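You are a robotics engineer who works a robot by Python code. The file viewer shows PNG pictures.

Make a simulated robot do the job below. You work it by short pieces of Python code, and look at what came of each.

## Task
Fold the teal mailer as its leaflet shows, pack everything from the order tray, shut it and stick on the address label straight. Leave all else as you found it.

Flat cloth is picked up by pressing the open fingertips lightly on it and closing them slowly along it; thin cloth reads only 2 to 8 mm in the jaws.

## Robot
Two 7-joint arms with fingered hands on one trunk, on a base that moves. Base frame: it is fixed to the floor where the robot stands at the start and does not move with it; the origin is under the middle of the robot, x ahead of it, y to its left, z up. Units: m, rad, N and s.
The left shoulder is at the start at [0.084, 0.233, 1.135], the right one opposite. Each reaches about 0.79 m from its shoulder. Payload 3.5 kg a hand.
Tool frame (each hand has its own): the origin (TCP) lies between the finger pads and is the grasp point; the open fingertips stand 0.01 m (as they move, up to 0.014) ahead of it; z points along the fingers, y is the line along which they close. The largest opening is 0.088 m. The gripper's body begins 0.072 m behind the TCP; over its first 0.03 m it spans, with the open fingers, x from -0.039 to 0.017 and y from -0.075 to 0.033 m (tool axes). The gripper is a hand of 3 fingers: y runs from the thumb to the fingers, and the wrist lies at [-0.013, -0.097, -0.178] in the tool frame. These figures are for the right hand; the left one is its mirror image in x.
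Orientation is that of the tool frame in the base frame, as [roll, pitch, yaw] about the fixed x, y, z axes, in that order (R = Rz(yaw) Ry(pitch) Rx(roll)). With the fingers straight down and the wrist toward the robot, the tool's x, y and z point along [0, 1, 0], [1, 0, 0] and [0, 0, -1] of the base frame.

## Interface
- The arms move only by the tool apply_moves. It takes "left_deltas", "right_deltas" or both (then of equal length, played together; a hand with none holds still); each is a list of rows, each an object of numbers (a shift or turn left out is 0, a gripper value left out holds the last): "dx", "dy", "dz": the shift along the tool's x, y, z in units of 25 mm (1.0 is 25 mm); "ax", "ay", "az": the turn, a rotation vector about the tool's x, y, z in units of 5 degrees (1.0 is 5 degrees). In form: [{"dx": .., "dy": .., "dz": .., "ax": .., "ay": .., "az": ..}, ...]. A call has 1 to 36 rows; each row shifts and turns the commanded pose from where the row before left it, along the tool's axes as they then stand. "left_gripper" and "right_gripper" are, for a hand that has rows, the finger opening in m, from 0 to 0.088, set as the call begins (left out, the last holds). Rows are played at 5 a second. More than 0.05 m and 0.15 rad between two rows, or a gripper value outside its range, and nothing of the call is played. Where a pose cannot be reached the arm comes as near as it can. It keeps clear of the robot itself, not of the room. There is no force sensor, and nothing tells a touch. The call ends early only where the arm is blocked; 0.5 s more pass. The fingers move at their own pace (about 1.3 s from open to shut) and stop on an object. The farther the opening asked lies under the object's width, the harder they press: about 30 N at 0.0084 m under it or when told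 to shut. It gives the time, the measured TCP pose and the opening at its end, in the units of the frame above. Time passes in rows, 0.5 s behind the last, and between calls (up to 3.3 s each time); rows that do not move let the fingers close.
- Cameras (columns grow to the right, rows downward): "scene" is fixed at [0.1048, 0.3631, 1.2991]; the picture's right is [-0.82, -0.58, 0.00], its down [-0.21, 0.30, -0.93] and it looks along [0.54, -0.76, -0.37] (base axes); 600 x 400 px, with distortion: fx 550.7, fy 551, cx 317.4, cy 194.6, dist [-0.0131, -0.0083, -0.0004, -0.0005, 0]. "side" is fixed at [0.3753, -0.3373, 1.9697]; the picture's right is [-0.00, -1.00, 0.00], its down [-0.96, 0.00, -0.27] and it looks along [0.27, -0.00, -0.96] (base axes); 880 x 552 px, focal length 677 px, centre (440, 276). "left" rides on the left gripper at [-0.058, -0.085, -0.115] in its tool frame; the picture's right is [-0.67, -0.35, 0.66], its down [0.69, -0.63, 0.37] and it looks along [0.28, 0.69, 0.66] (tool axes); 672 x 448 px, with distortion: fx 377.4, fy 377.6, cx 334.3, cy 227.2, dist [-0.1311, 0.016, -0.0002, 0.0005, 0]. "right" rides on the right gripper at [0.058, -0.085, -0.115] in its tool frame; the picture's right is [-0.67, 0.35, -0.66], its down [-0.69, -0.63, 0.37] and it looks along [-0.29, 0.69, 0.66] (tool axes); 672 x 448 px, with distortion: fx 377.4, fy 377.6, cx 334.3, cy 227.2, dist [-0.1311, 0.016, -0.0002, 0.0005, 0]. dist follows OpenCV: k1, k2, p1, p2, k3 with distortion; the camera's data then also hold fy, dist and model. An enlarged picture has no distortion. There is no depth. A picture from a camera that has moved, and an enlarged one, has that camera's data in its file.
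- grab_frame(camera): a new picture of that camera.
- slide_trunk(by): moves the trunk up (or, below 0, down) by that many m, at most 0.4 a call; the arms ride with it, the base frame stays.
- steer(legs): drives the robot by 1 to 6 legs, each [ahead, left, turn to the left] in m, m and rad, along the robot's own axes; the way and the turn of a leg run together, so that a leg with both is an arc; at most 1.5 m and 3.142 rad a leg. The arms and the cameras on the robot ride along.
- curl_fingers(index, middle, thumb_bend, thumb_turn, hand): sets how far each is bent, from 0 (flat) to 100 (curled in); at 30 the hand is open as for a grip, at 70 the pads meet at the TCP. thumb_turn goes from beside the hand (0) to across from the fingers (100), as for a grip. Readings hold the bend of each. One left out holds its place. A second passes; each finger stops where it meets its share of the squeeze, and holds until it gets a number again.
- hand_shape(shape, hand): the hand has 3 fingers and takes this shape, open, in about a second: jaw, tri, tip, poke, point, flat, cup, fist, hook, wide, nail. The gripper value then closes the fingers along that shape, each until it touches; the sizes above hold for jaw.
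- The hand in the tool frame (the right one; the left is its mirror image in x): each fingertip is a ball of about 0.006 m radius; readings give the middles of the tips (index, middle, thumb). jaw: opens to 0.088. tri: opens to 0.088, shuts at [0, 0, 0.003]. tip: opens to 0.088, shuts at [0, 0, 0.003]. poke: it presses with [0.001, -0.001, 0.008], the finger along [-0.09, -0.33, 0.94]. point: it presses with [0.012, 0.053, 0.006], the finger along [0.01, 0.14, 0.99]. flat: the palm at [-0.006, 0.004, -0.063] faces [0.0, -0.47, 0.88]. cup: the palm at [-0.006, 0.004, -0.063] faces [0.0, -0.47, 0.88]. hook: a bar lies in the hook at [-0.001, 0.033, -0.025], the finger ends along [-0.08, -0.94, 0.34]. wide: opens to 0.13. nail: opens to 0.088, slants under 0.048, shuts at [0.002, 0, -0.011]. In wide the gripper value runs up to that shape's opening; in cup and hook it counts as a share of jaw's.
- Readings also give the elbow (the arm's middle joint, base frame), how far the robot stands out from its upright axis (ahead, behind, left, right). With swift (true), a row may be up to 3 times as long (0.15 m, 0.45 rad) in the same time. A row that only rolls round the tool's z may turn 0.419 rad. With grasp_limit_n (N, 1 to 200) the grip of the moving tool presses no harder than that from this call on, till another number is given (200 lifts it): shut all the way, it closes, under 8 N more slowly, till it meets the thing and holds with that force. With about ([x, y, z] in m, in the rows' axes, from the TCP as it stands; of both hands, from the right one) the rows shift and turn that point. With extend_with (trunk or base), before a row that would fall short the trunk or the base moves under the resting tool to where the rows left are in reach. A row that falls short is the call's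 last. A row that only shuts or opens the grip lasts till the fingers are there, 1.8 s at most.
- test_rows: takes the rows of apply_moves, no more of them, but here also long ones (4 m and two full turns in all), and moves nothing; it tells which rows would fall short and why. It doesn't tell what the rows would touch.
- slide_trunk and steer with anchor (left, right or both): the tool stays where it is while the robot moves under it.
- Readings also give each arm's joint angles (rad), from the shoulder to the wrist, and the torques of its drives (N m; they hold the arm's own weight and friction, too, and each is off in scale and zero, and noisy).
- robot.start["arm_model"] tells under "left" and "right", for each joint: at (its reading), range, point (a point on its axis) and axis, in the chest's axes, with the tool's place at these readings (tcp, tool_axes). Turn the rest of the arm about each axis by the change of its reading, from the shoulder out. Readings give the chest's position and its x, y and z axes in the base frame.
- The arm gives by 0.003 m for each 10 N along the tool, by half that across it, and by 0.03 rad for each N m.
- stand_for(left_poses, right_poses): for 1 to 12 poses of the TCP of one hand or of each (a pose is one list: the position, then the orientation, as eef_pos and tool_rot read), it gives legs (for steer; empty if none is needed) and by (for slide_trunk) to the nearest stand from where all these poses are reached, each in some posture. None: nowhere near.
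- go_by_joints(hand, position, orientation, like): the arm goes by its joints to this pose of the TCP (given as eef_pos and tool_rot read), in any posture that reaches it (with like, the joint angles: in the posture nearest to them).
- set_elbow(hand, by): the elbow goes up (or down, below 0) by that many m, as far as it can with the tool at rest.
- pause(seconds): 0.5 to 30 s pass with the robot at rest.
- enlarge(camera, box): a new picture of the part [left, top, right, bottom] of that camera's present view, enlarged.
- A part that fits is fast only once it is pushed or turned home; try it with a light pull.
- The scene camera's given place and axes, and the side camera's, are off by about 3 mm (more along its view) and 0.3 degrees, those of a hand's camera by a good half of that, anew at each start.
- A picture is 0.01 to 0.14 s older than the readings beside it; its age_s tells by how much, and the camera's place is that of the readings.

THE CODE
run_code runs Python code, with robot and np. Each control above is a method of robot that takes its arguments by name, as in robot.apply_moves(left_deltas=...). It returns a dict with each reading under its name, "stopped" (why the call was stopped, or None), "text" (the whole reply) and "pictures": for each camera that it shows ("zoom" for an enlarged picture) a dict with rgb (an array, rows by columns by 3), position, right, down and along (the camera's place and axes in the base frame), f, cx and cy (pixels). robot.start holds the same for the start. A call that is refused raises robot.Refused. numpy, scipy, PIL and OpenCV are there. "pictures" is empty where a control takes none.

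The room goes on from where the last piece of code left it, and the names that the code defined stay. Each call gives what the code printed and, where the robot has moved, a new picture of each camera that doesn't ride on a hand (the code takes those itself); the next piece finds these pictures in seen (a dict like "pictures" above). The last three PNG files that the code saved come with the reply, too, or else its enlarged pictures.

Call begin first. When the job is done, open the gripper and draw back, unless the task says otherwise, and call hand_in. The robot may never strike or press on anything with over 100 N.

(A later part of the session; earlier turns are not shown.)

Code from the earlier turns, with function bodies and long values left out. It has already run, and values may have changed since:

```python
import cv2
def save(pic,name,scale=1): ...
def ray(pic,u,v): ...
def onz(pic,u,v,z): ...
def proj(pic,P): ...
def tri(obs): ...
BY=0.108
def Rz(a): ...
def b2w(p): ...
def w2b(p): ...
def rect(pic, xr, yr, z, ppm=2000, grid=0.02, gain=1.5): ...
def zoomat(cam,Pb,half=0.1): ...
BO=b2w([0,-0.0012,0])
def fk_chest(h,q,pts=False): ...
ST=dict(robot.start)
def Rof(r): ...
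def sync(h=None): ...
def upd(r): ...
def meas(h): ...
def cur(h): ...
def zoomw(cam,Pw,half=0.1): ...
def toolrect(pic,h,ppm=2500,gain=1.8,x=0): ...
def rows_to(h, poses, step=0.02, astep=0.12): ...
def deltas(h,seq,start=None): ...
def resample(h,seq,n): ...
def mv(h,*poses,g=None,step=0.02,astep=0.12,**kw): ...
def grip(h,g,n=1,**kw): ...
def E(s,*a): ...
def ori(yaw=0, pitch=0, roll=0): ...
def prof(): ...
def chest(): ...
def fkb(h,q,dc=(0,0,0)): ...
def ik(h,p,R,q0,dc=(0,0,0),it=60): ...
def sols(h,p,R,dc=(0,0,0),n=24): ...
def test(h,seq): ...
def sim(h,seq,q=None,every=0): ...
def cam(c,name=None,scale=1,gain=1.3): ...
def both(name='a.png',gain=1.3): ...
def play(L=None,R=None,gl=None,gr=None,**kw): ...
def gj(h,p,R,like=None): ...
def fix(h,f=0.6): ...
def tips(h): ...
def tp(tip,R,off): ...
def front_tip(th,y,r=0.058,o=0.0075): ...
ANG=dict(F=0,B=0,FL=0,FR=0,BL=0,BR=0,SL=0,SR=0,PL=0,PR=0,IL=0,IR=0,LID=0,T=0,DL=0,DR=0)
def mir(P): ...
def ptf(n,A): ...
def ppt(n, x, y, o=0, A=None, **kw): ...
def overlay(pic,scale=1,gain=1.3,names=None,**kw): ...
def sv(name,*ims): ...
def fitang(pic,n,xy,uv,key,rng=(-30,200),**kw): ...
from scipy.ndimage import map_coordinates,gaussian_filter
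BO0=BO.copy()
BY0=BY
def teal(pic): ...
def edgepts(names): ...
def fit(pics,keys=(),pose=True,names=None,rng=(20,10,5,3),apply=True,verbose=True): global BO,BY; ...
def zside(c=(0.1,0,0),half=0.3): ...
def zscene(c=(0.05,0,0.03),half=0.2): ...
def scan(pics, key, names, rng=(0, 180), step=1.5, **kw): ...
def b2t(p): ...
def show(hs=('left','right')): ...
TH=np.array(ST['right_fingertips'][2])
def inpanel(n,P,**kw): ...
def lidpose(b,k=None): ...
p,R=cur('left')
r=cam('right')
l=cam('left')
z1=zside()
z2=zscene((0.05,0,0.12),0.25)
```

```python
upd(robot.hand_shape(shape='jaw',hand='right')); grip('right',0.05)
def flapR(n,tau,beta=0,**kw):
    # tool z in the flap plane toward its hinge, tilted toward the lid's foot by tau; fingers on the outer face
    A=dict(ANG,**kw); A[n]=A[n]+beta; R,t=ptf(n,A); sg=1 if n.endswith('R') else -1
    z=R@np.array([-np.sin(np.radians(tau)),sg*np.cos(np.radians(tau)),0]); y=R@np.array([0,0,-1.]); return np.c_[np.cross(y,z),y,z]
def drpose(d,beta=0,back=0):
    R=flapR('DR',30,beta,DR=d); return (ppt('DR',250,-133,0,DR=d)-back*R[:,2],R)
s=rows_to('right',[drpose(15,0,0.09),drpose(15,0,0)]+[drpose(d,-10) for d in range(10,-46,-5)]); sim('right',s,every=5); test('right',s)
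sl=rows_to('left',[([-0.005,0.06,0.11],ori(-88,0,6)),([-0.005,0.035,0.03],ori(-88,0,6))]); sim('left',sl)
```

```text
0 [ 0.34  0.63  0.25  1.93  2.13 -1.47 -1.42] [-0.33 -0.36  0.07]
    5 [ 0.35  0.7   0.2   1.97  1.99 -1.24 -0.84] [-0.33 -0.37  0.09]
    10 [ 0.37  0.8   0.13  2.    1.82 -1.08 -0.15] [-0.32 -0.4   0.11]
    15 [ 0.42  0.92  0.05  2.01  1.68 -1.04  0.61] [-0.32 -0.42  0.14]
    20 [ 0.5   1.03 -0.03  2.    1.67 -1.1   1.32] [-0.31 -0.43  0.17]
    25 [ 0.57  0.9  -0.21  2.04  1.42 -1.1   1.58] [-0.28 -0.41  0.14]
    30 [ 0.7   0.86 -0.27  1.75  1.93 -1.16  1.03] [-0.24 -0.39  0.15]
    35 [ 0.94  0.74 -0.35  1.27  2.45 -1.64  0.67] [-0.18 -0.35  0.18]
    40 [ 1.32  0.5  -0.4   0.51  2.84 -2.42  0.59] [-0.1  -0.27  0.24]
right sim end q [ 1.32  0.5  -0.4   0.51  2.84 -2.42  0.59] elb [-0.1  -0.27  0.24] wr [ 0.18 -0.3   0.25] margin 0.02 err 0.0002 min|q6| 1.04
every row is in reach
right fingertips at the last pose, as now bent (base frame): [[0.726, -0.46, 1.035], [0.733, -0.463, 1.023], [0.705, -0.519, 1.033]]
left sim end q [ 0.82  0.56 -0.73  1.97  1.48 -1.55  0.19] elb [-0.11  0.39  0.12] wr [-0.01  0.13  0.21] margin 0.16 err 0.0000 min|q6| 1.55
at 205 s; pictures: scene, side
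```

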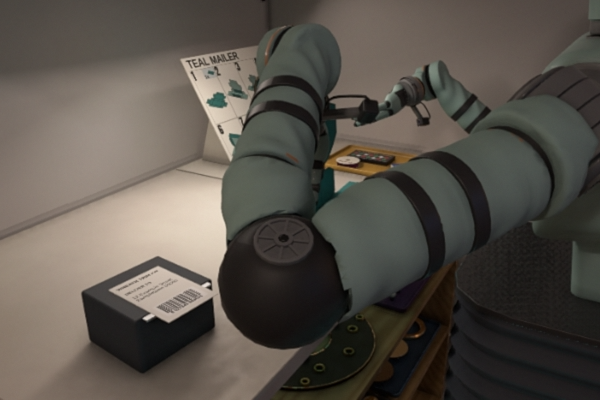

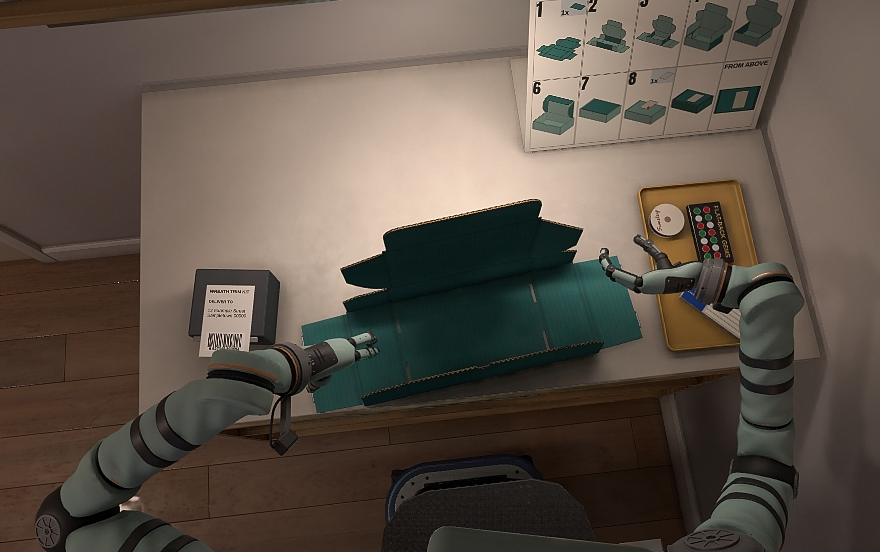

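```python
fix('left');fix('right')
play(L=rows_to('left',[([-0.005,0.06,0.11],ori(-88,0,6)),([-0.005,0.035,0.03],ori(-88,0,6))])); fix('left')
mv('left',([-0.005,0.035,0.006],ori(-88,0,6)),step=0.006)
mv('right',drpose(15,0,0.09)); fix('right'); show()
r=cam('right'); z1=zside(); fit([z1],names=['IL','IR','SL','SR'],rng=(6,4,3)); fit([z1,r],keys=['B','LID','DR'],pose=False,names=['LID','T','DL','DR','BL','BR'],rng=(6,4,3))
mv('right',drpose(ANG['DR'],0,0.0),step=0.012); r=cam('right'); z1=zoomat('side',[0.08,-0.14,0.17],0.1)
sv('a.png',overlay(z1),overlay(r)); show()
```

```text
left p [-3.6 34.4 11.9] err [ 1.4 -0.6  5.9] w 0.0873 elbT [-0.16  0.38  0.1 ] q [ 0.77  0.55 -0.72  1.96  1.44 -1.52  0.13]
right p [  63.9 -207.8  220. ] err [-0.4 -0.1  0.4] w 0.0511 elbT [-0.25 -0.46  0.17] q [ 0.52  1.04 -0.03  2.02  1.68 -1.15  1.48]
fit [-0.4  1.7  0.2] {} n [105] med 0.50
 box in table frame [2.6 7.2 0. ] yaw 6.7
fit  {'B': 87.5, 'LID': -0.8, 'DR': 17.7} n [140, 85] med 0.55
left p [-3.1 32.9 12.3] err [ 1.4 -0.4  6.3] w 0.0823 elbT [-0.16  0.37  0.1 ] q [ 0.77  0.55 -0.72  1.97  1.44 -1.52  0.13]
right p [  82.3 -133.5  173.1] err [ 0.7 -1.5 -0. ] w 0.0511 elbT [-0.22 -0.42  0.13] q [ 0.58  0.84 -0.24  2.08  1.29 -1.16  1.71]
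at 217 s; pictures: scene, side, a.png
```

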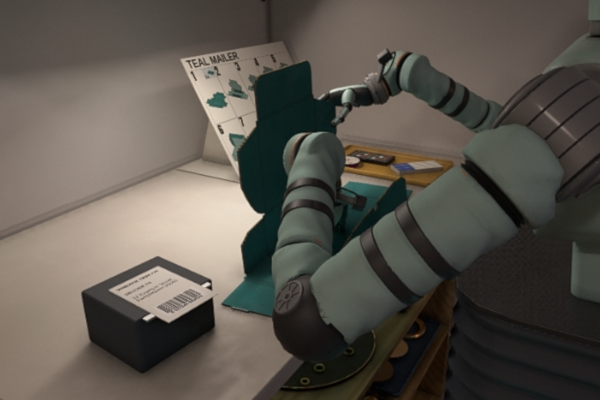

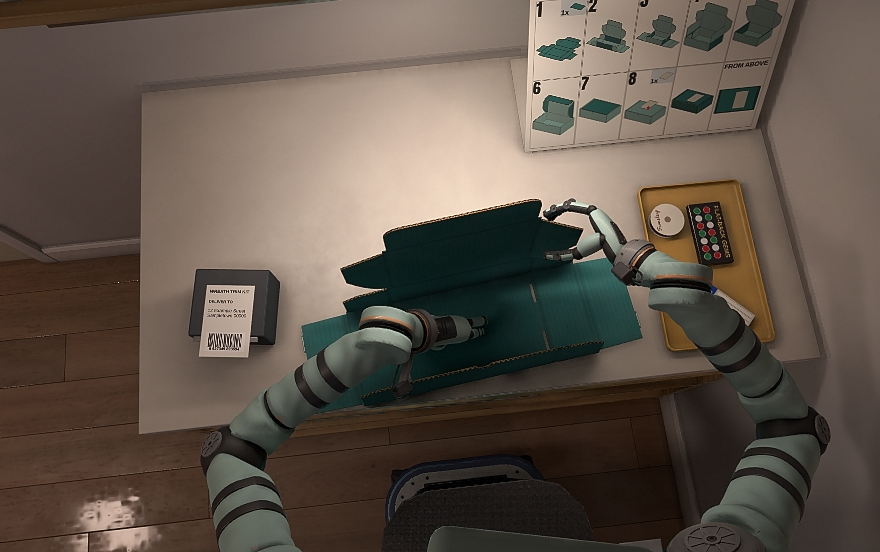

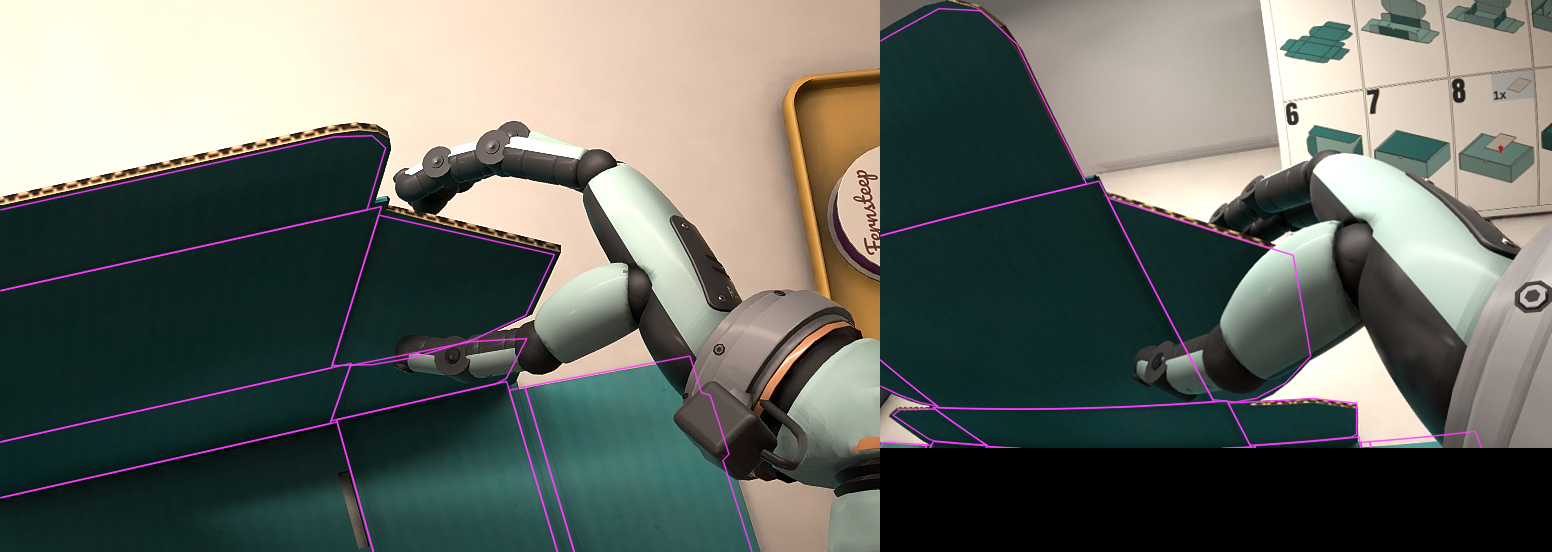

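```python
grip('right',0.0,grasp_limit_n=15); print(ST['right_width'],ST['right_bend'])
mv('right',*[drpose(d,max(-12,d-ANG['DR'])) for d in range(14,-37,-4)],step=0.01,astep=0.08)
r=cam('right'); z1=zoomat('side',[0.08,-0.14,0.17],0.12); ANG['DR']=-30; z0=zside()
fit([z0],keys=['B','LID'],pose=False,names=['LID','T','DL','BL','BR'],rng=(8,4,3)); scan([z1,r],'DR',['DR'],(-60,20))
sv('a.png',overlay(z1),overlay(r)); show()
```

```text
0.0 [70.0, 71.0, 69.0, 100.0]
fit  {'B': 87.9, 'LID': -1.0} n [101] med 0.43
DR [(34, np.float64(-28.5)), (31, np.float64(-27.0)), (26, np.float64(-25.5)), (25, np.float64(-30.0))]
left p [-3.3 32.1 11.8] err [ 1.2 -1.2  5.8] w 0.0882 elbT [-0.16  0.37  0.1 ] q [ 0.77  0.55 -0.73  1.97  1.44 -1.52  0.14]
right p [  99.9 -130.7  171.8] err [ 0.2 -1.3 -0.3] w 0.0 elbT [-0.1  -0.33  0.21] q [ 1.15  0.64 -0.43  0.92  2.71 -2.04  0.61]
at 225 s; pictures: scene, side, a.png
```

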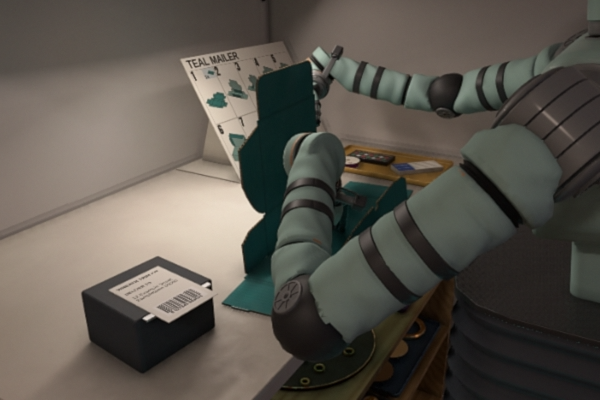

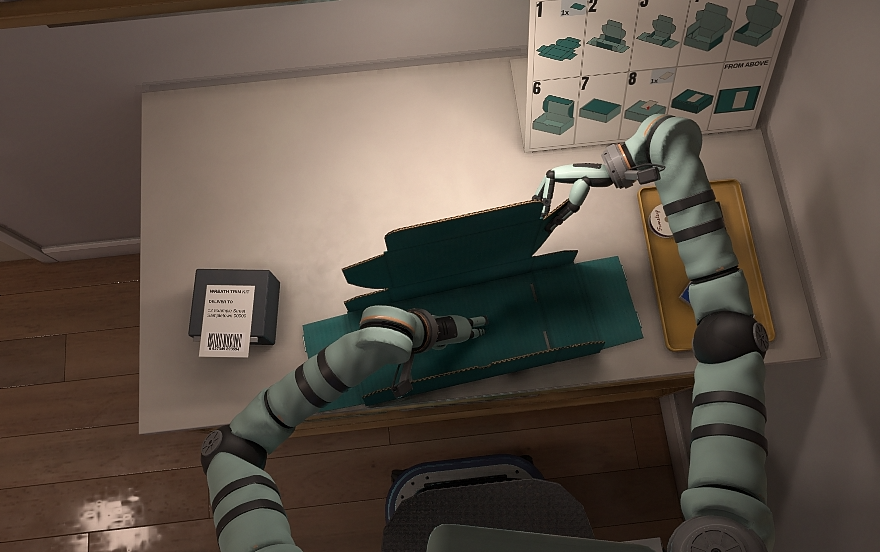

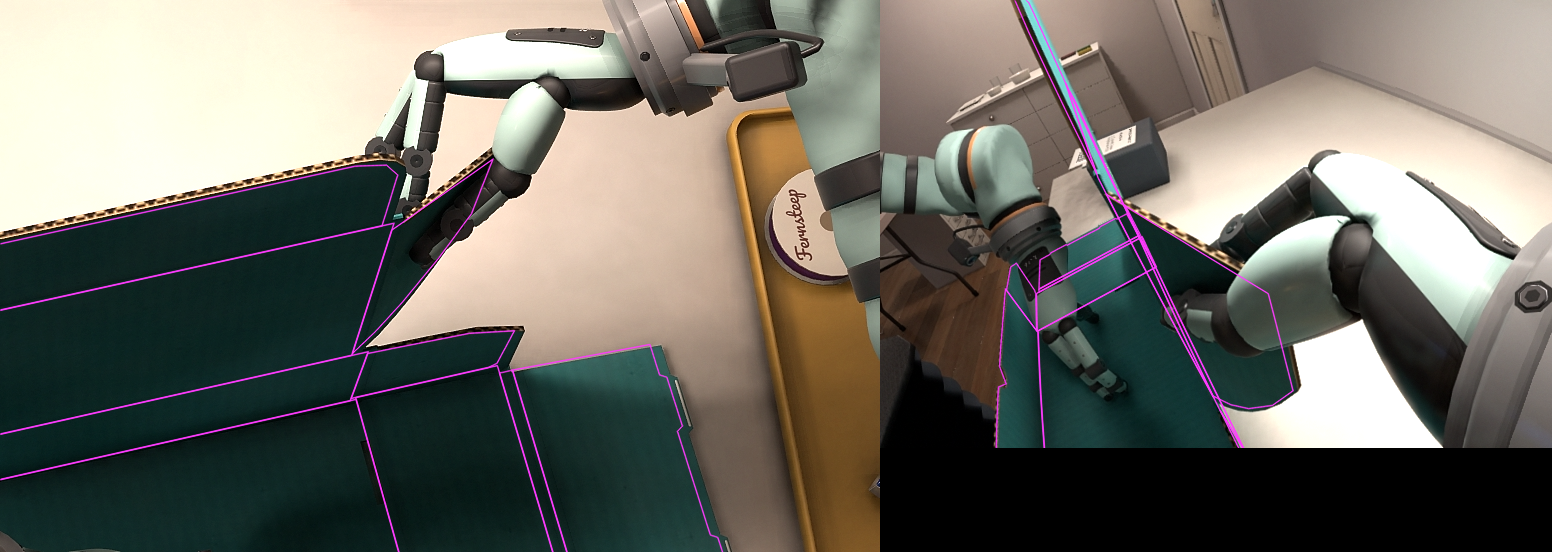

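```python
mv('right',*[drpose(d,-12) for d in (-38,-41,-43)],step=0.01,astep=0.06); upd(robot.pause(seconds=2)); show(['right'])
mv('right',*[drpose(d,-12*min(1,-d/30)) for d in range(-38,1,6)],step=0.01,astep=0.1); grip('right',0.05)
mv('right',drpose(0,0,0.09)); fix('right')
r=cam('right'); z1=zside(); fit([z1],names=['IL','IR','SL','SR'],rng=(6,4,3)); scan([z1,r],'DR',['DR'],(-30,30)); fit([z1,r],keys=['B','LID','DR'],pose=False,names=['LID','T','DL','DR','BL','BR'],rng=(6,4,3))
sv('a.png',overlay(r)); show()
```

```text
right p [ 102.5 -127.8  171.9] err [ 1.3 -0.4 -0.1] w 0.0 elbT [-0.08 -0.28  0.23] q [ 1.28  0.52 -0.4   0.62  2.84 -2.36  0.63]
fit [-0.  -1.5 -0.2] {} n [102] med 0.56
 box in table frame [2.8 5.7 0. ] yaw 6.5
DR [(19, np.float64(-12.0)), (19, np.float64(-9.0)), (18, np.float64(-10.5)), (18, np.float64(-6.0))]
fit  {'B': 90.8, 'LID': -0.9, 'DR': -17.5} n [154, 87] med 0.74
left p [-2.9 34.  11.1] err [ 1.6 -0.8  5.1] w 0.0781 elbT [-0.16  0.37  0.11] q [ 0.76  0.55 -0.72  1.97  1.43 -1.52  0.13]
right p [  91.1 -211.   218.7] err [ 0.5 -0.7  0.4] w 0.0494 elbT [-0.2  -0.42  0.16] q [ 0.68  0.87 -0.01  1.7   2.01 -1.43  1.12]
at 236 s; pictures: scene, side, a.png
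```

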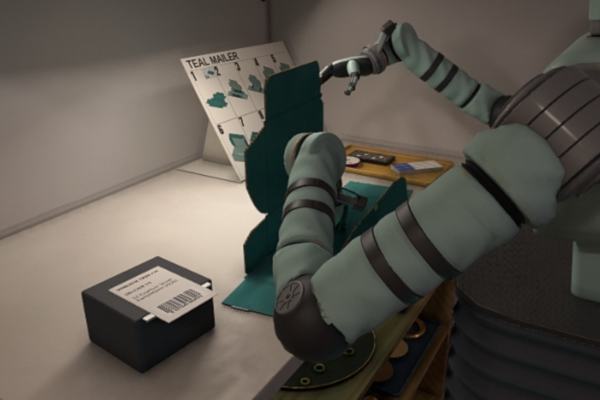

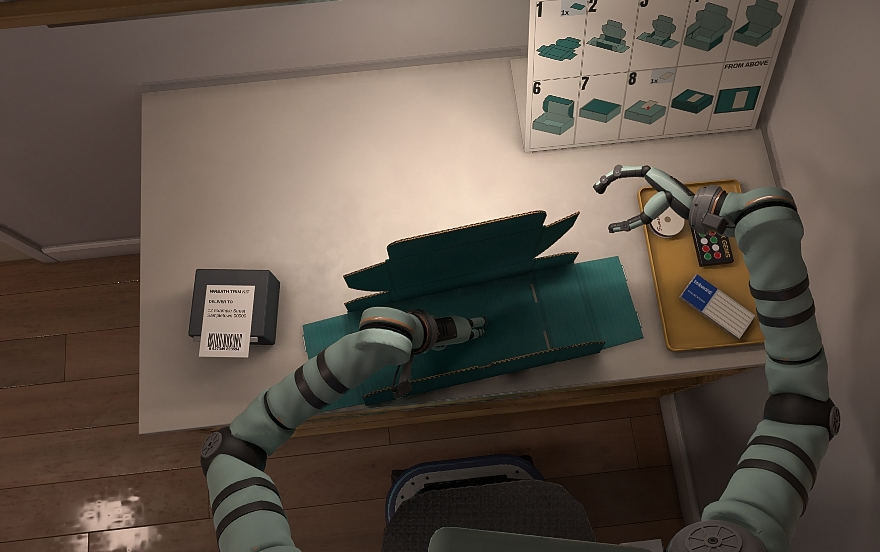

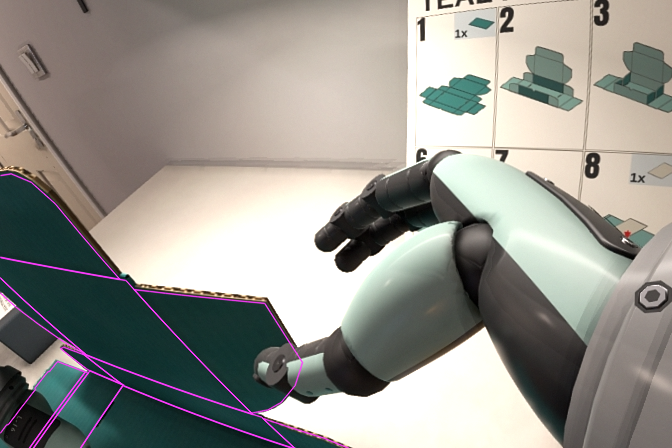

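```python
mv('right',([0.0,-0.25,0.17],ori(70,20)))
def shove(h,tx,ty,tyaw,n=8):
    # move the hand so that the box would go to this pose in the table frame
    global BO,BY
    p,R=cur(h); o1=BO0+Rz(BY0)@np.array([tx,ty,0]); y1=BY0+np.radians(tyaw)
    seq=[]
    for k in np.linspace(0,1,n+1)[1:]:
        o=BO+(o1-BO)*k; y=BY+(y1-BY)*k
        seq.append((w2b(o+Rz(y)@p),Rz(y-BY)@R))
    play(**{'L' if h=='left' else 'R':seq}); BO=o1;BY=y1
p,R=cur('left'); mv('left',(p+[0,0,0.002],R))
shove('left',0.012,0.004,0)
p,R=cur('left'); mv('left',(p+[0,0,0.02],R),([-0.01,0.06,0.10],R))
z1=zside(); fit([z1],names=['IL','IR','SL','SR','LID','T','DL'])
upd(robot.steer(legs=[[-0.05,0,0]],anchor='both')); upd(robot.slide_trunk(by=0.08,anchor='both')); sync(); show(); print(chest()[1])
z1=zside(); fit([z1],names=['IL','IR','SL','SR'],rng=(8,4,3)); sv('a.png',overlay(z1))
```

```text
fit [2.9 0.6 3.4] {} n [101] med 1.48
 box in table frame [14.9  4.6  0. ] yaw 3.4
left p [-8.5 59.3 97.5] err [0. 0. 0.] w 0.0819 elbT [-0.2   0.36  0.22] q [ 0.84  0.53 -0.68  1.62  1.67 -1.51 -0.24]
right p [   1.6 -248.7  168.7] err [0. 0. 0.] w 0.0494 elbT [-0.26 -0.37  0.2 ] q [ 0.61  0.61  0.13  1.41  2.21 -2.05 -0.37]
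[-0.4979  0.0507  0.3824]
fit [-2.3  0.5  0.6] {} n [71] med 1.32
 box in table frame [12.5  4.9  0. ] yaw 4.0
at 246 s; pictures: scene, side, a.png
```

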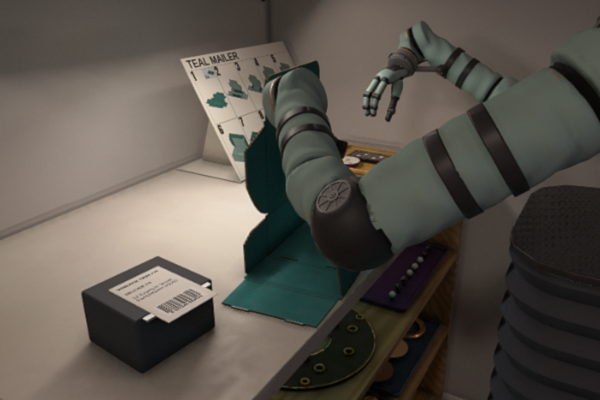

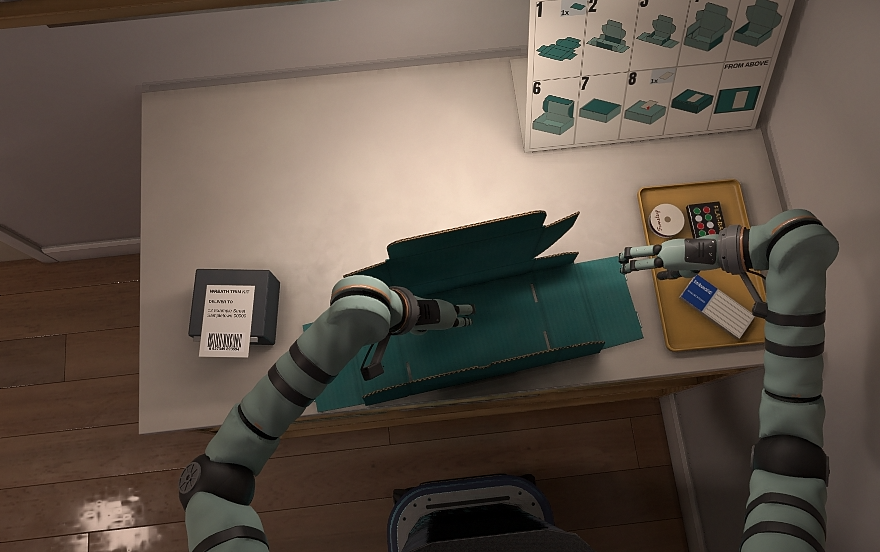

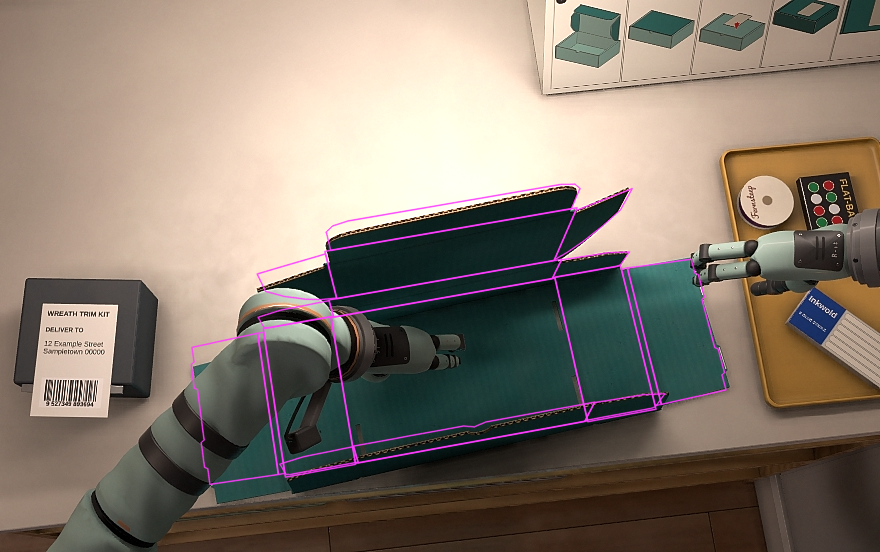

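```python
def setbox(tx,ty,tyaw):
    global BO,BY
    BO=BO0+Rz(BY0)@np.array([tx/1000,ty/1000,0]); BY=BY0+np.radians(tyaw)
setbox(2.8,5.7,6.5); fit([z1],names=['IL','IR','SL','SR'],rng=(6,4,3))
upd(robot.hand_shape(shape='point',hand='right')); upd(robot.pause(seconds=0.8)); PR=np.array(ST['right_fingertips'][0]); print(ST['right_fingertips'],ST['right_bend'])
grip('left',0.088)
mv('left',([0.0,0.05,0.03],ori(-88,0,4))); fix('left'); mv('left',([0.0,0.05,0.007],ori(-88,0,4)),step=0.006)
RO=ori(50,-8)
def fpose(a,r=60,o=8): return tp(ppt('F',-79-r,-65,o,F=a),RO,PR)
s=rows_to('right',[tp([-0.045,-0.065,0.12],RO,PR),tp([-0.055,-0.065,0.06],RO,PR)]+[fpose(a) for a in range(96,54,-5)]); sim('right',s,every=6)
mv('right',tp([-0.045,-0.065,0.12],RO,PR)); fix('right'); mv('right',tp([-0.052,-0.065,0.06],RO,PR)); show()
r=cam('right');l=cam('left'); sv('a.png',overlay(l),overlay(r))
```

```text
fit [ 0.6 -1.7 -0.2] {} n [99] med 0.56
 box in table frame [3.5 4.1 0. ] yaw 6.3
[[0.0112, 0.0524, 0.0], [-0.0077, -0.0066, -0.0487], [0.0142, 0.0265, -0.0236]] [28.0, 100.0, 99.0, 87.0]
    0 [ 0.58  0.6   0.1   1.5   2.11 -2.01 -0.3 ] [-0.31 -0.34  0.19]
    6 [ 0.55  0.57 -0.27  1.97  1.67 -1.99  0.4 ] [-0.32 -0.32  0.17]
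    12 [ 0.4   0.5  -0.35  2.01  1.44 -1.93  0.38] [-0.35 -0.31  0.14]
    18 [ 0.33  0.53 -0.36  2.12  1.44 -1.95  0.43] [-0.38 -0.31  0.13]
right sim end q [ 0.3   0.53 -0.36  2.15  1.43 -1.94  0.43] elb [-0.39 -0.31  0.13] wr [-0.17 -0.17  0.25] margin 0.36 err 0.0001 min|q6| 1.92
left p [ 0.1 50.3 11.3] err [0.1 0.3 4.3] w 0.0791 elbT [-0.23  0.35  0.18] q [ 0.71  0.43 -0.72  1.47  1.47 -1.31 -0.34]
right p [ -76.8 -111.6   66.9] err [-0.1  0.3 -0.4] w 0.0001 elbT [-0.3  -0.33  0.14] q [ 0.43  0.48 -0.35  1.97  1.44 -1.93  0.36]
at 256 s; pictures: scene, side, a.png
```

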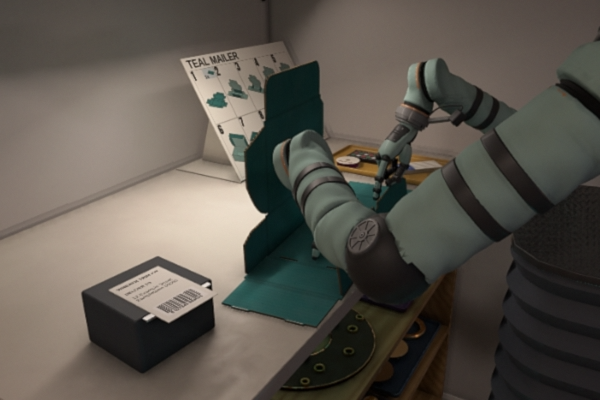

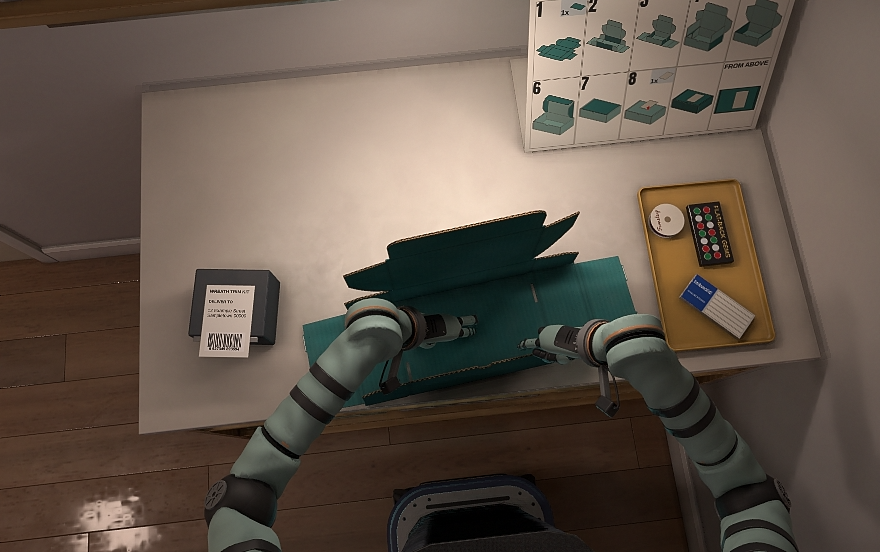

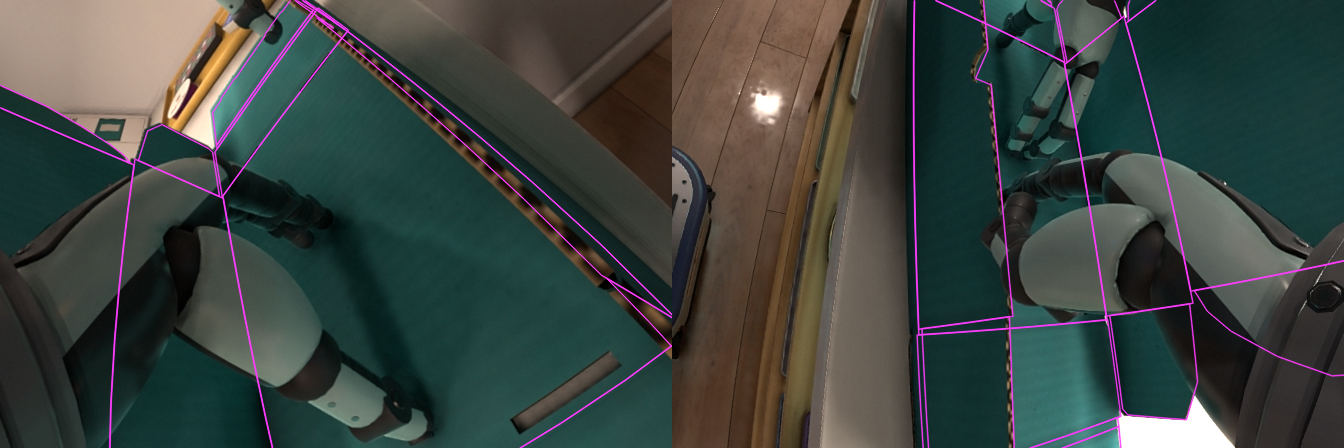

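```python
mv('right',*[fpose(a) for a in range(96,56,-4)],fpose(57),step=0.008); upd(robot.pause(seconds=1))
z1=zside((0,0,0),0.2); z2=zscene(); fit([z1],names=['IL','IR','SL','SR'],rng=(6,4,3)); scan([z1,z2],'F',['F','FL','FR'],(40,100))
mv('right',*[fpose(a) for a in range(62,110,6)],step=0.008)
z1=zside((0,0,0),0.2); z2=zscene(); r=cam('right'); fit([z1],names=['IL','IR','SL','SR'],rng=(6,4,3)); scan([z1,z2,r],'F',['F','FL','FR'],(70,105)); sv('a.png',overlay(z1),overlay(r))
```

```text
fit [-1.  -0.8  0.1] {} n [95] med 0.74
 box in table frame [2.6 3.2 0. ] yaw 6.5
F [(45, np.float64(61.0)), (33, np.float64(62.5)), (21, np.float64(86.5)), (20, np.float64(88.0))]
fit [-0.4 -0.2 -0.1] {} n [69] med 0.51
 box in table frame [2.3 2.9 0. ] yaw 6.4
F [(41, np.float64(76.0)), (23, np.float64(70.0)), (23, np.float64(73.0)), (23, np.float64(86.5))]
at 263 s; pictures: scene, side, a.png
```

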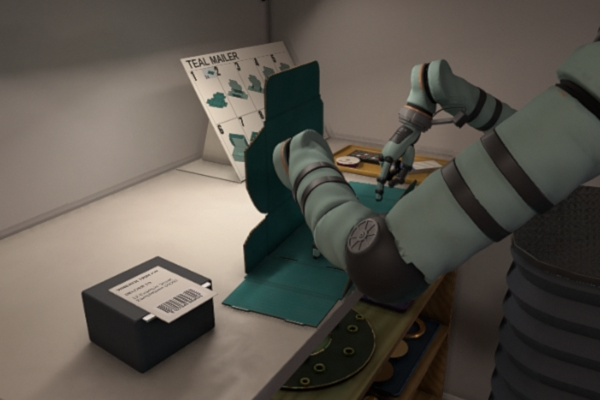

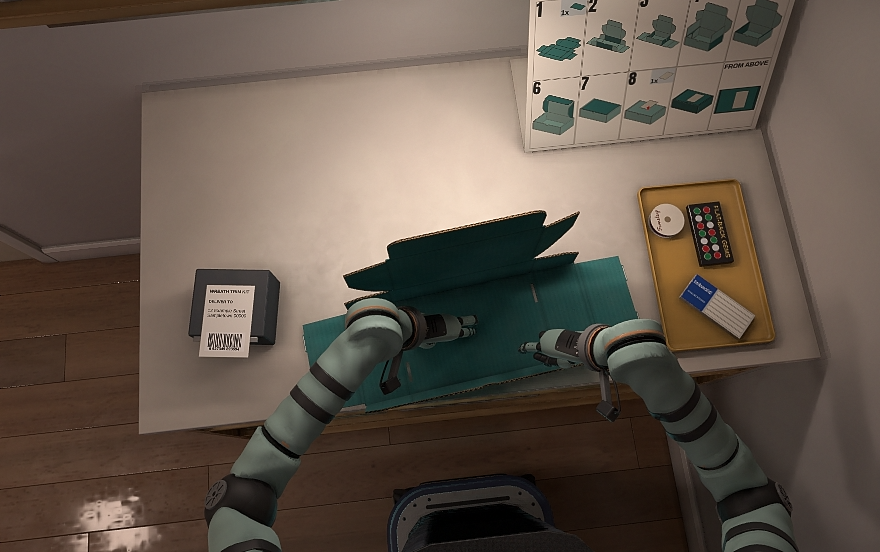

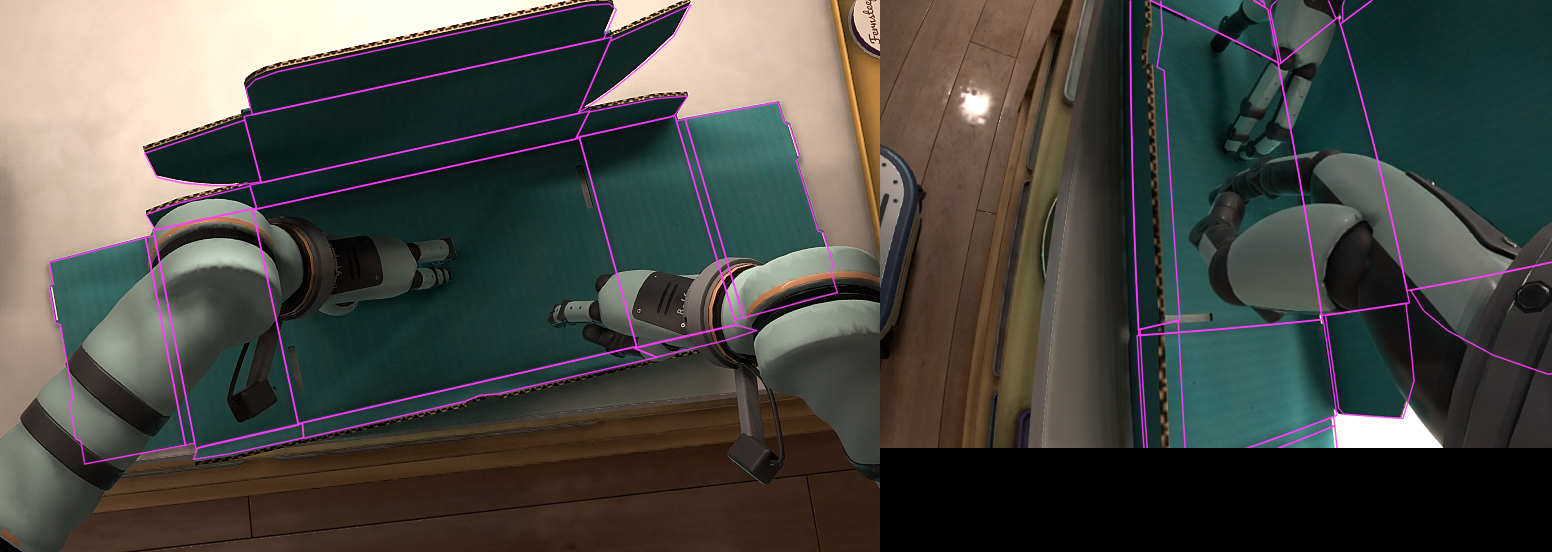

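```python
def measF(lo=65,hi=105):
    r=cam('right'); z2=zscene((-0.05,0,0.04),0.15); z1=zside((0,0,0),0.2)
    fit([z1],names=['IL','IR','SL','SR'],rng=(6,4,3),verbose=False); return r,z1,z2
def topedge(pics,key,name,lo,hi,xflat,ys):
    # angle by the brown cut edge of a wall's top
    best=[]
    Bs=[]
    for p in pics:
        a=gaussian_filter(np.asarray(p['rgb']).astype(float),(1.2,1.2,0)); Bs.append(np.clip((a[...,0]-a[...,2])/(a[...,0]+a[...,2]+10),-0.1,0.5))
    for a in np.arange(lo,hi,0.5):
        W=np.array([b2w(ppt(name,xflat,y,**{key:a})) for y in ys]); sc=[]
        for p,b in zip(pics,Bs):
            uv=proj(p,W); sc.append(np.nanmean(map_coordinates(b,uv[:,::-1].T,order=1,cval=np.nan)))
        best.append([a]+sc)
    best=np.array(best); return [(best[np.nanargmax(best[:,i+1]),0],round(np.nanmax(best[:,i+1]),2)) for i in range(len(pics))]
r,z1,z2=measF(); YS=[y for y in range(-115,116,5) if abs(y)>12]
print(topedge([r,z1],'F','F',60,110,-152,YS))
RO2=ori(50,12)
def fpush(a,r=58,o=-8): return tp(ppt('F',-79-r,-65,o,F=a),RO2,PR)
p,R=cur('right'); mv('right',(p+[0,0,0.035],R),tp([-0.125,-0.065,0.095],RO2,PR),fpush(62))
for amax in [104]:
    mv('right',*[fpush(a) for a in range(68,amax,5)],fpush(amax),step=0.008); upd(robot.pause(seconds=1))
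    r,z1,z2=measF(); print('pushed',topedge([r,z1],'F','F',80,140,-152,YS))
    mv('right',*[fpush(a) for a in range(amax-6,66,-6)],step=0.01)
    r,z1,z2=measF(); print('rest',topedge([r,z1],'F','F',60,110,-152,YS))
sv('a.png',overlay(z1,F=85),overlay(r,F=85))
```

```text
[(np.float64(71.0), np.float64(0.29)), (np.float64(74.0), np.float64(0.21))]
pushed [(np.float64(99.5), np.float64(0.02)), (np.float64(102.5), np.float64(0.21))]
rest [(np.float64(85.5), np.float64(0.06)), (np.float64(85.5), np.float64(0.23))]
at 274 s; pictures: scene, side, a.png
```

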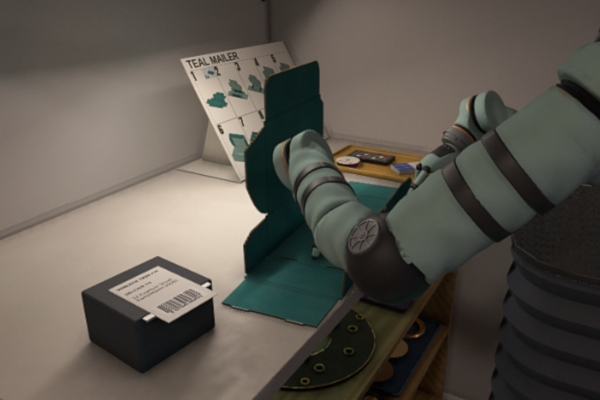

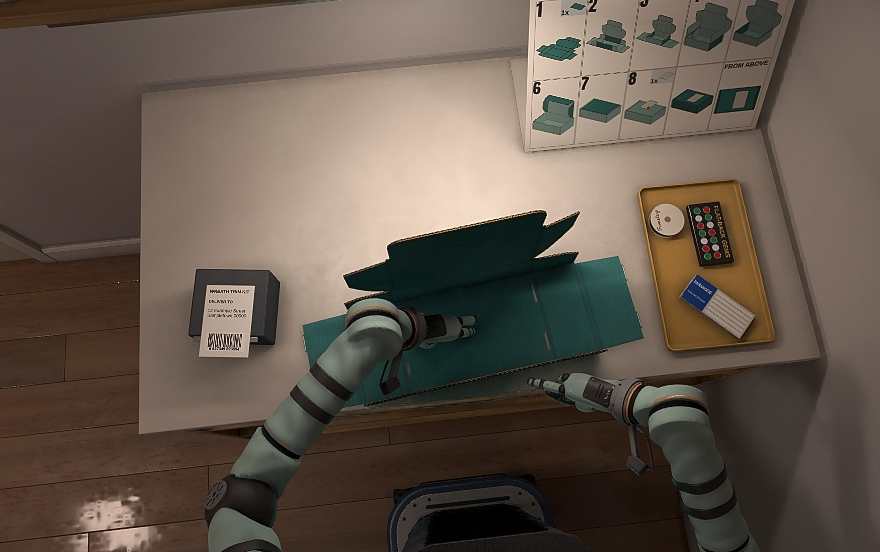

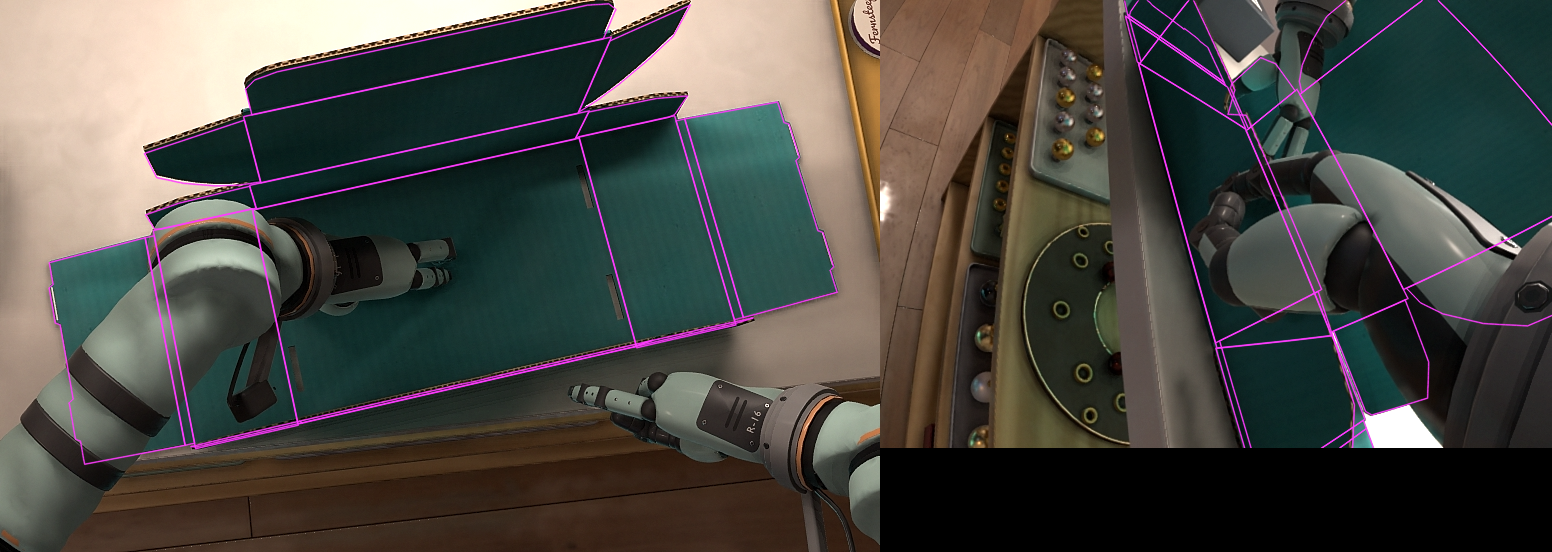

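```python
mv('right',*[fpush(a) for a in range(74,108,5)],fpush(108),step=0.008); upd(robot.pause(seconds=1)); mv('right',*[fpush(a) for a in range(102,70,-6)],step=0.01)
r,z1,z2=measF(); t=topedge([r,z1],'F','F',60,110,-152,YS); print('rest',t); ANG['F']=t[1][0]
def earpose(n,a,o=-7.5,s=55,hgt=48):
    fx=(-79-hgt) if n[0]=='F' else (79+hgt); sg=1 if n[1]=='L' else -1
    tip=ppt(n,fx,sg*(120+s),o,**{n:a})
    hd=(35+0.55*a) if n[0]=='F' else (100-0.3*a)
    return tp(tip,ori(-sg*hd,10),PR if sg<0 else PL)
def measear(n,lo,hi,pics):
    fx=-1 if n[0]=='F' else 1; sg=1 if n[1]=='L' else -1; best=[]; Bs=[]
    for p in pics:
        a=gaussian_filter(np.asarray(p['rgb']).astype(float),(1.0,1.0,0)); Bs.append(np.clip((a[...,0]-a[...,2])/(a[...,0]+a[...,2]+10),-0.1,0.5))
    for a in np.arange(lo,hi,1.0):
        W=np.array([b2w(ppt(n,fx*np.interp(y,[120,170,194.5],[150,146,134]),sg*y,**{n:a})) for y in range(140,194,2)])
        best.append([a]+[np.nanmean(map_coordinates(b,proj(p,W)[:,::-1].T,order=1,cval=np.nan)) for p,b in zip(pics,Bs)])
    best=np.nan_to_num(np.array(best),nan=-1); return [(float(best[np.argmax(best[:,i+1]),0]),round(float(np.max(best[:,i+1])),2)) for i in range(len(pics))]
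s=rows_to('right',[earpose('FR',-5,-20)]+[earpose('FR',a) for a in range(0,116,6)],0.01); sim('right',s,every=8)
mv('right',earpose('FR',-5,-20)); fix('right')
mv('right',*[earpose('FR',a) for a in range(0,115,6)],step=0.01); upd(robot.pause(seconds=1))
z1=zoomat('side',[-0.03,-0.12,0.05],0.12); r=cam('right'); print('pushed',measear('FR',60,140,[z1,r])); im=overlay(r,FR=114)
mv('right',*[earpose('FR',a) for a in range(108,50,-8)],step=0.012)
z1=zoomat('side',[-0.03,-0.12,0.05],0.12); r=cam('right'); t=measear('FR',40,120,[z1,r]); print('rest',t); ANG['FR']=t[1][0]
sv('a.png',im,overlay(r)); show()
```

```text
rest [(np.float64(84.0), np.float64(0.07)), (np.float64(85.5), np.float64(0.23))]
    0 [-0.    0.38 -0.12  2.14  1.34 -1.54 -0.14] [-0.47 -0.27  0.1 ]
    8 [-0.11  0.41  0.04  2.18  1.31 -1.5  -0.09] [-0.51 -0.28  0.11]
    16 [ 0.1   0.54  0.04  1.89  1.6  -1.56 -0.3 ] [-0.45 -0.32  0.13]
    24 [ 0.46  0.56 -0.12  1.46  1.93 -1.81 -0.61] [-0.34 -0.32  0.16]
right sim end q [ 0.72  0.47 -0.26  1.13  2.12 -2.06 -0.81] elb [-0.27 -0.29  0.19] wr [ 0.02 -0.28  0.2 ] margin 0.34 err 0.0002 min|q6| 1.48
pushed [(113.0, 0.32), (116.0, -0.0)]
rest [(80.0, 0.32), (86.0, 0.01)]
left p [ 1.6 51.3 12.3] err [0.2 0.4 5.3] w 0.0815 elbT [-0.23  0.35  0.18] q [ 0.71  0.43 -0.72  1.48  1.47 -1.31 -0.34]
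right p [ -57.3 -209.9   44.7] err [-0.3  1.1  0.9] w 0.0 elbT [-0.34 -0.37  0.14] q [ 0.31  0.58 -0.06  1.67  1.81 -1.68 -0.48]
at 291 s; pictures: scene, side, a.png
```

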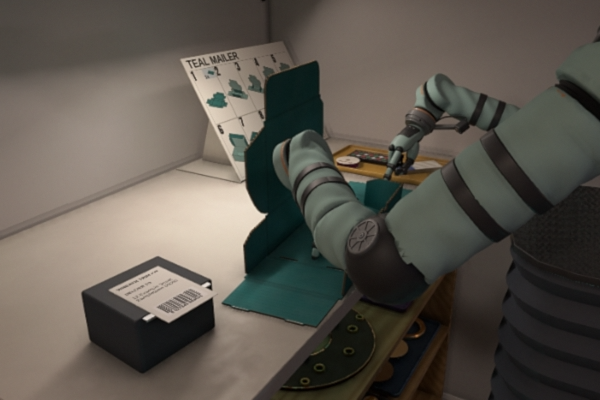

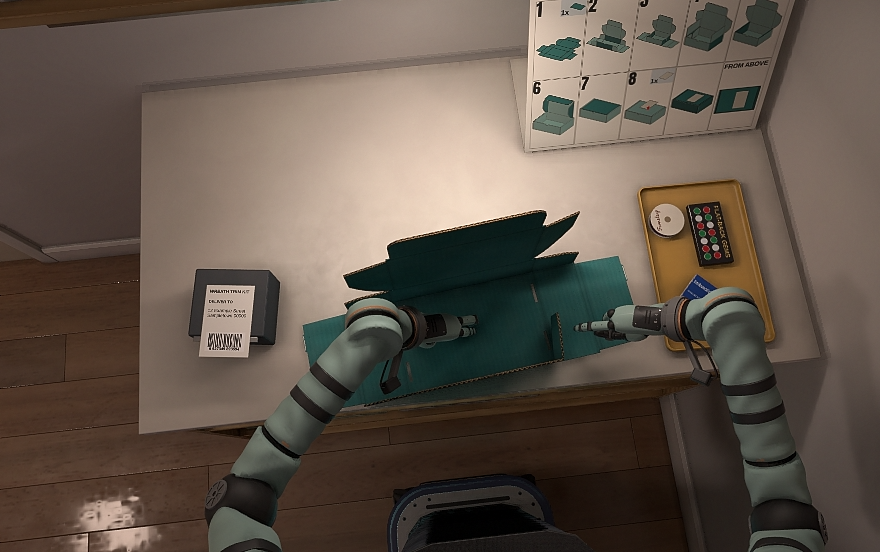

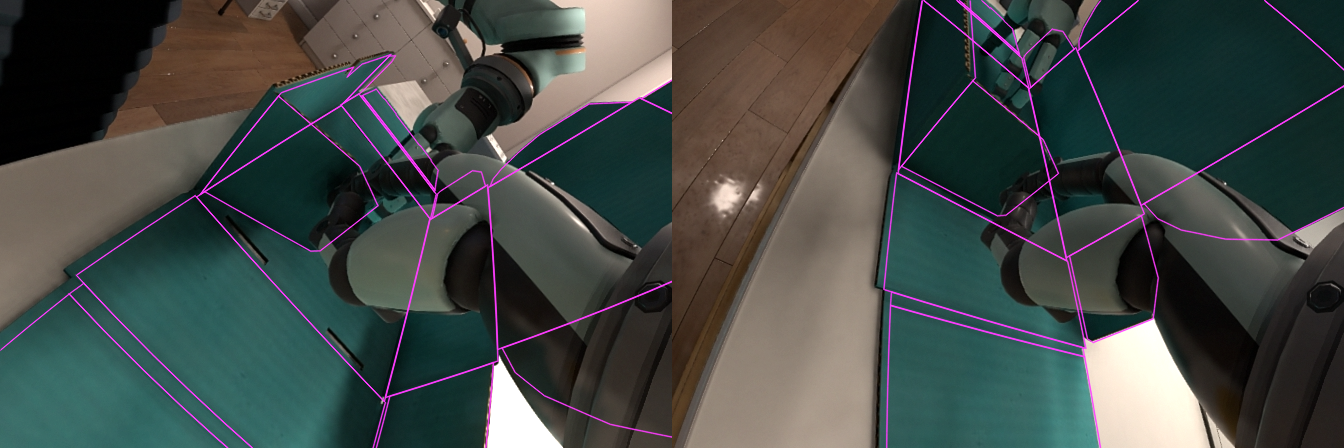

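```python
def tipview(c,h,i,half=0.02,size=300):
    P=b2w(tips(h)[i]); z=zoomw(c,P,max(half,0.085 if c=='side' else 0.075)); uv=proj(z,P)[0]; d=np.linalg.norm(P-z['position']); ppm=z['f']/d
    k=size/(2*half*ppm); M=np.array([[k,0,size/2-k*uv[0]],[0,k,size/2-k*uv[1]]])
    im=cv2.warpAffine(np.clip(np.asarray(z['rgb'])*2.2,0,255).astype(np.uint8),M,(size,size),flags=cv2.INTER_CUBIC)
    cv2.circle(im,(size//2,size//2),int(0.006*k*ppm),(255,60,255),1); cv2.circle(im,(size//2,size//2),1,(255,60,255),1); return im
mv('right',tp([-0.02,-0.17,0.09],ori(80,35),PR))
ims=[tipview('side','right',0),tipview('side','left',0),tipview('side','left',1),tipview('scene','right',0),tipview('scene','left',2)]
sv('a.png',*ims); print(tips('right')[0],tips('left'))
```

```text
[-0.018  -0.1691  0.0909] [[-0.0016  0.0007  0.0097]
 [ 0.0131  0.0018  0.0095]
 [ 0.0008  0.1008  0.0096]]
at 294 s; pictures: scene, side, a.png
```

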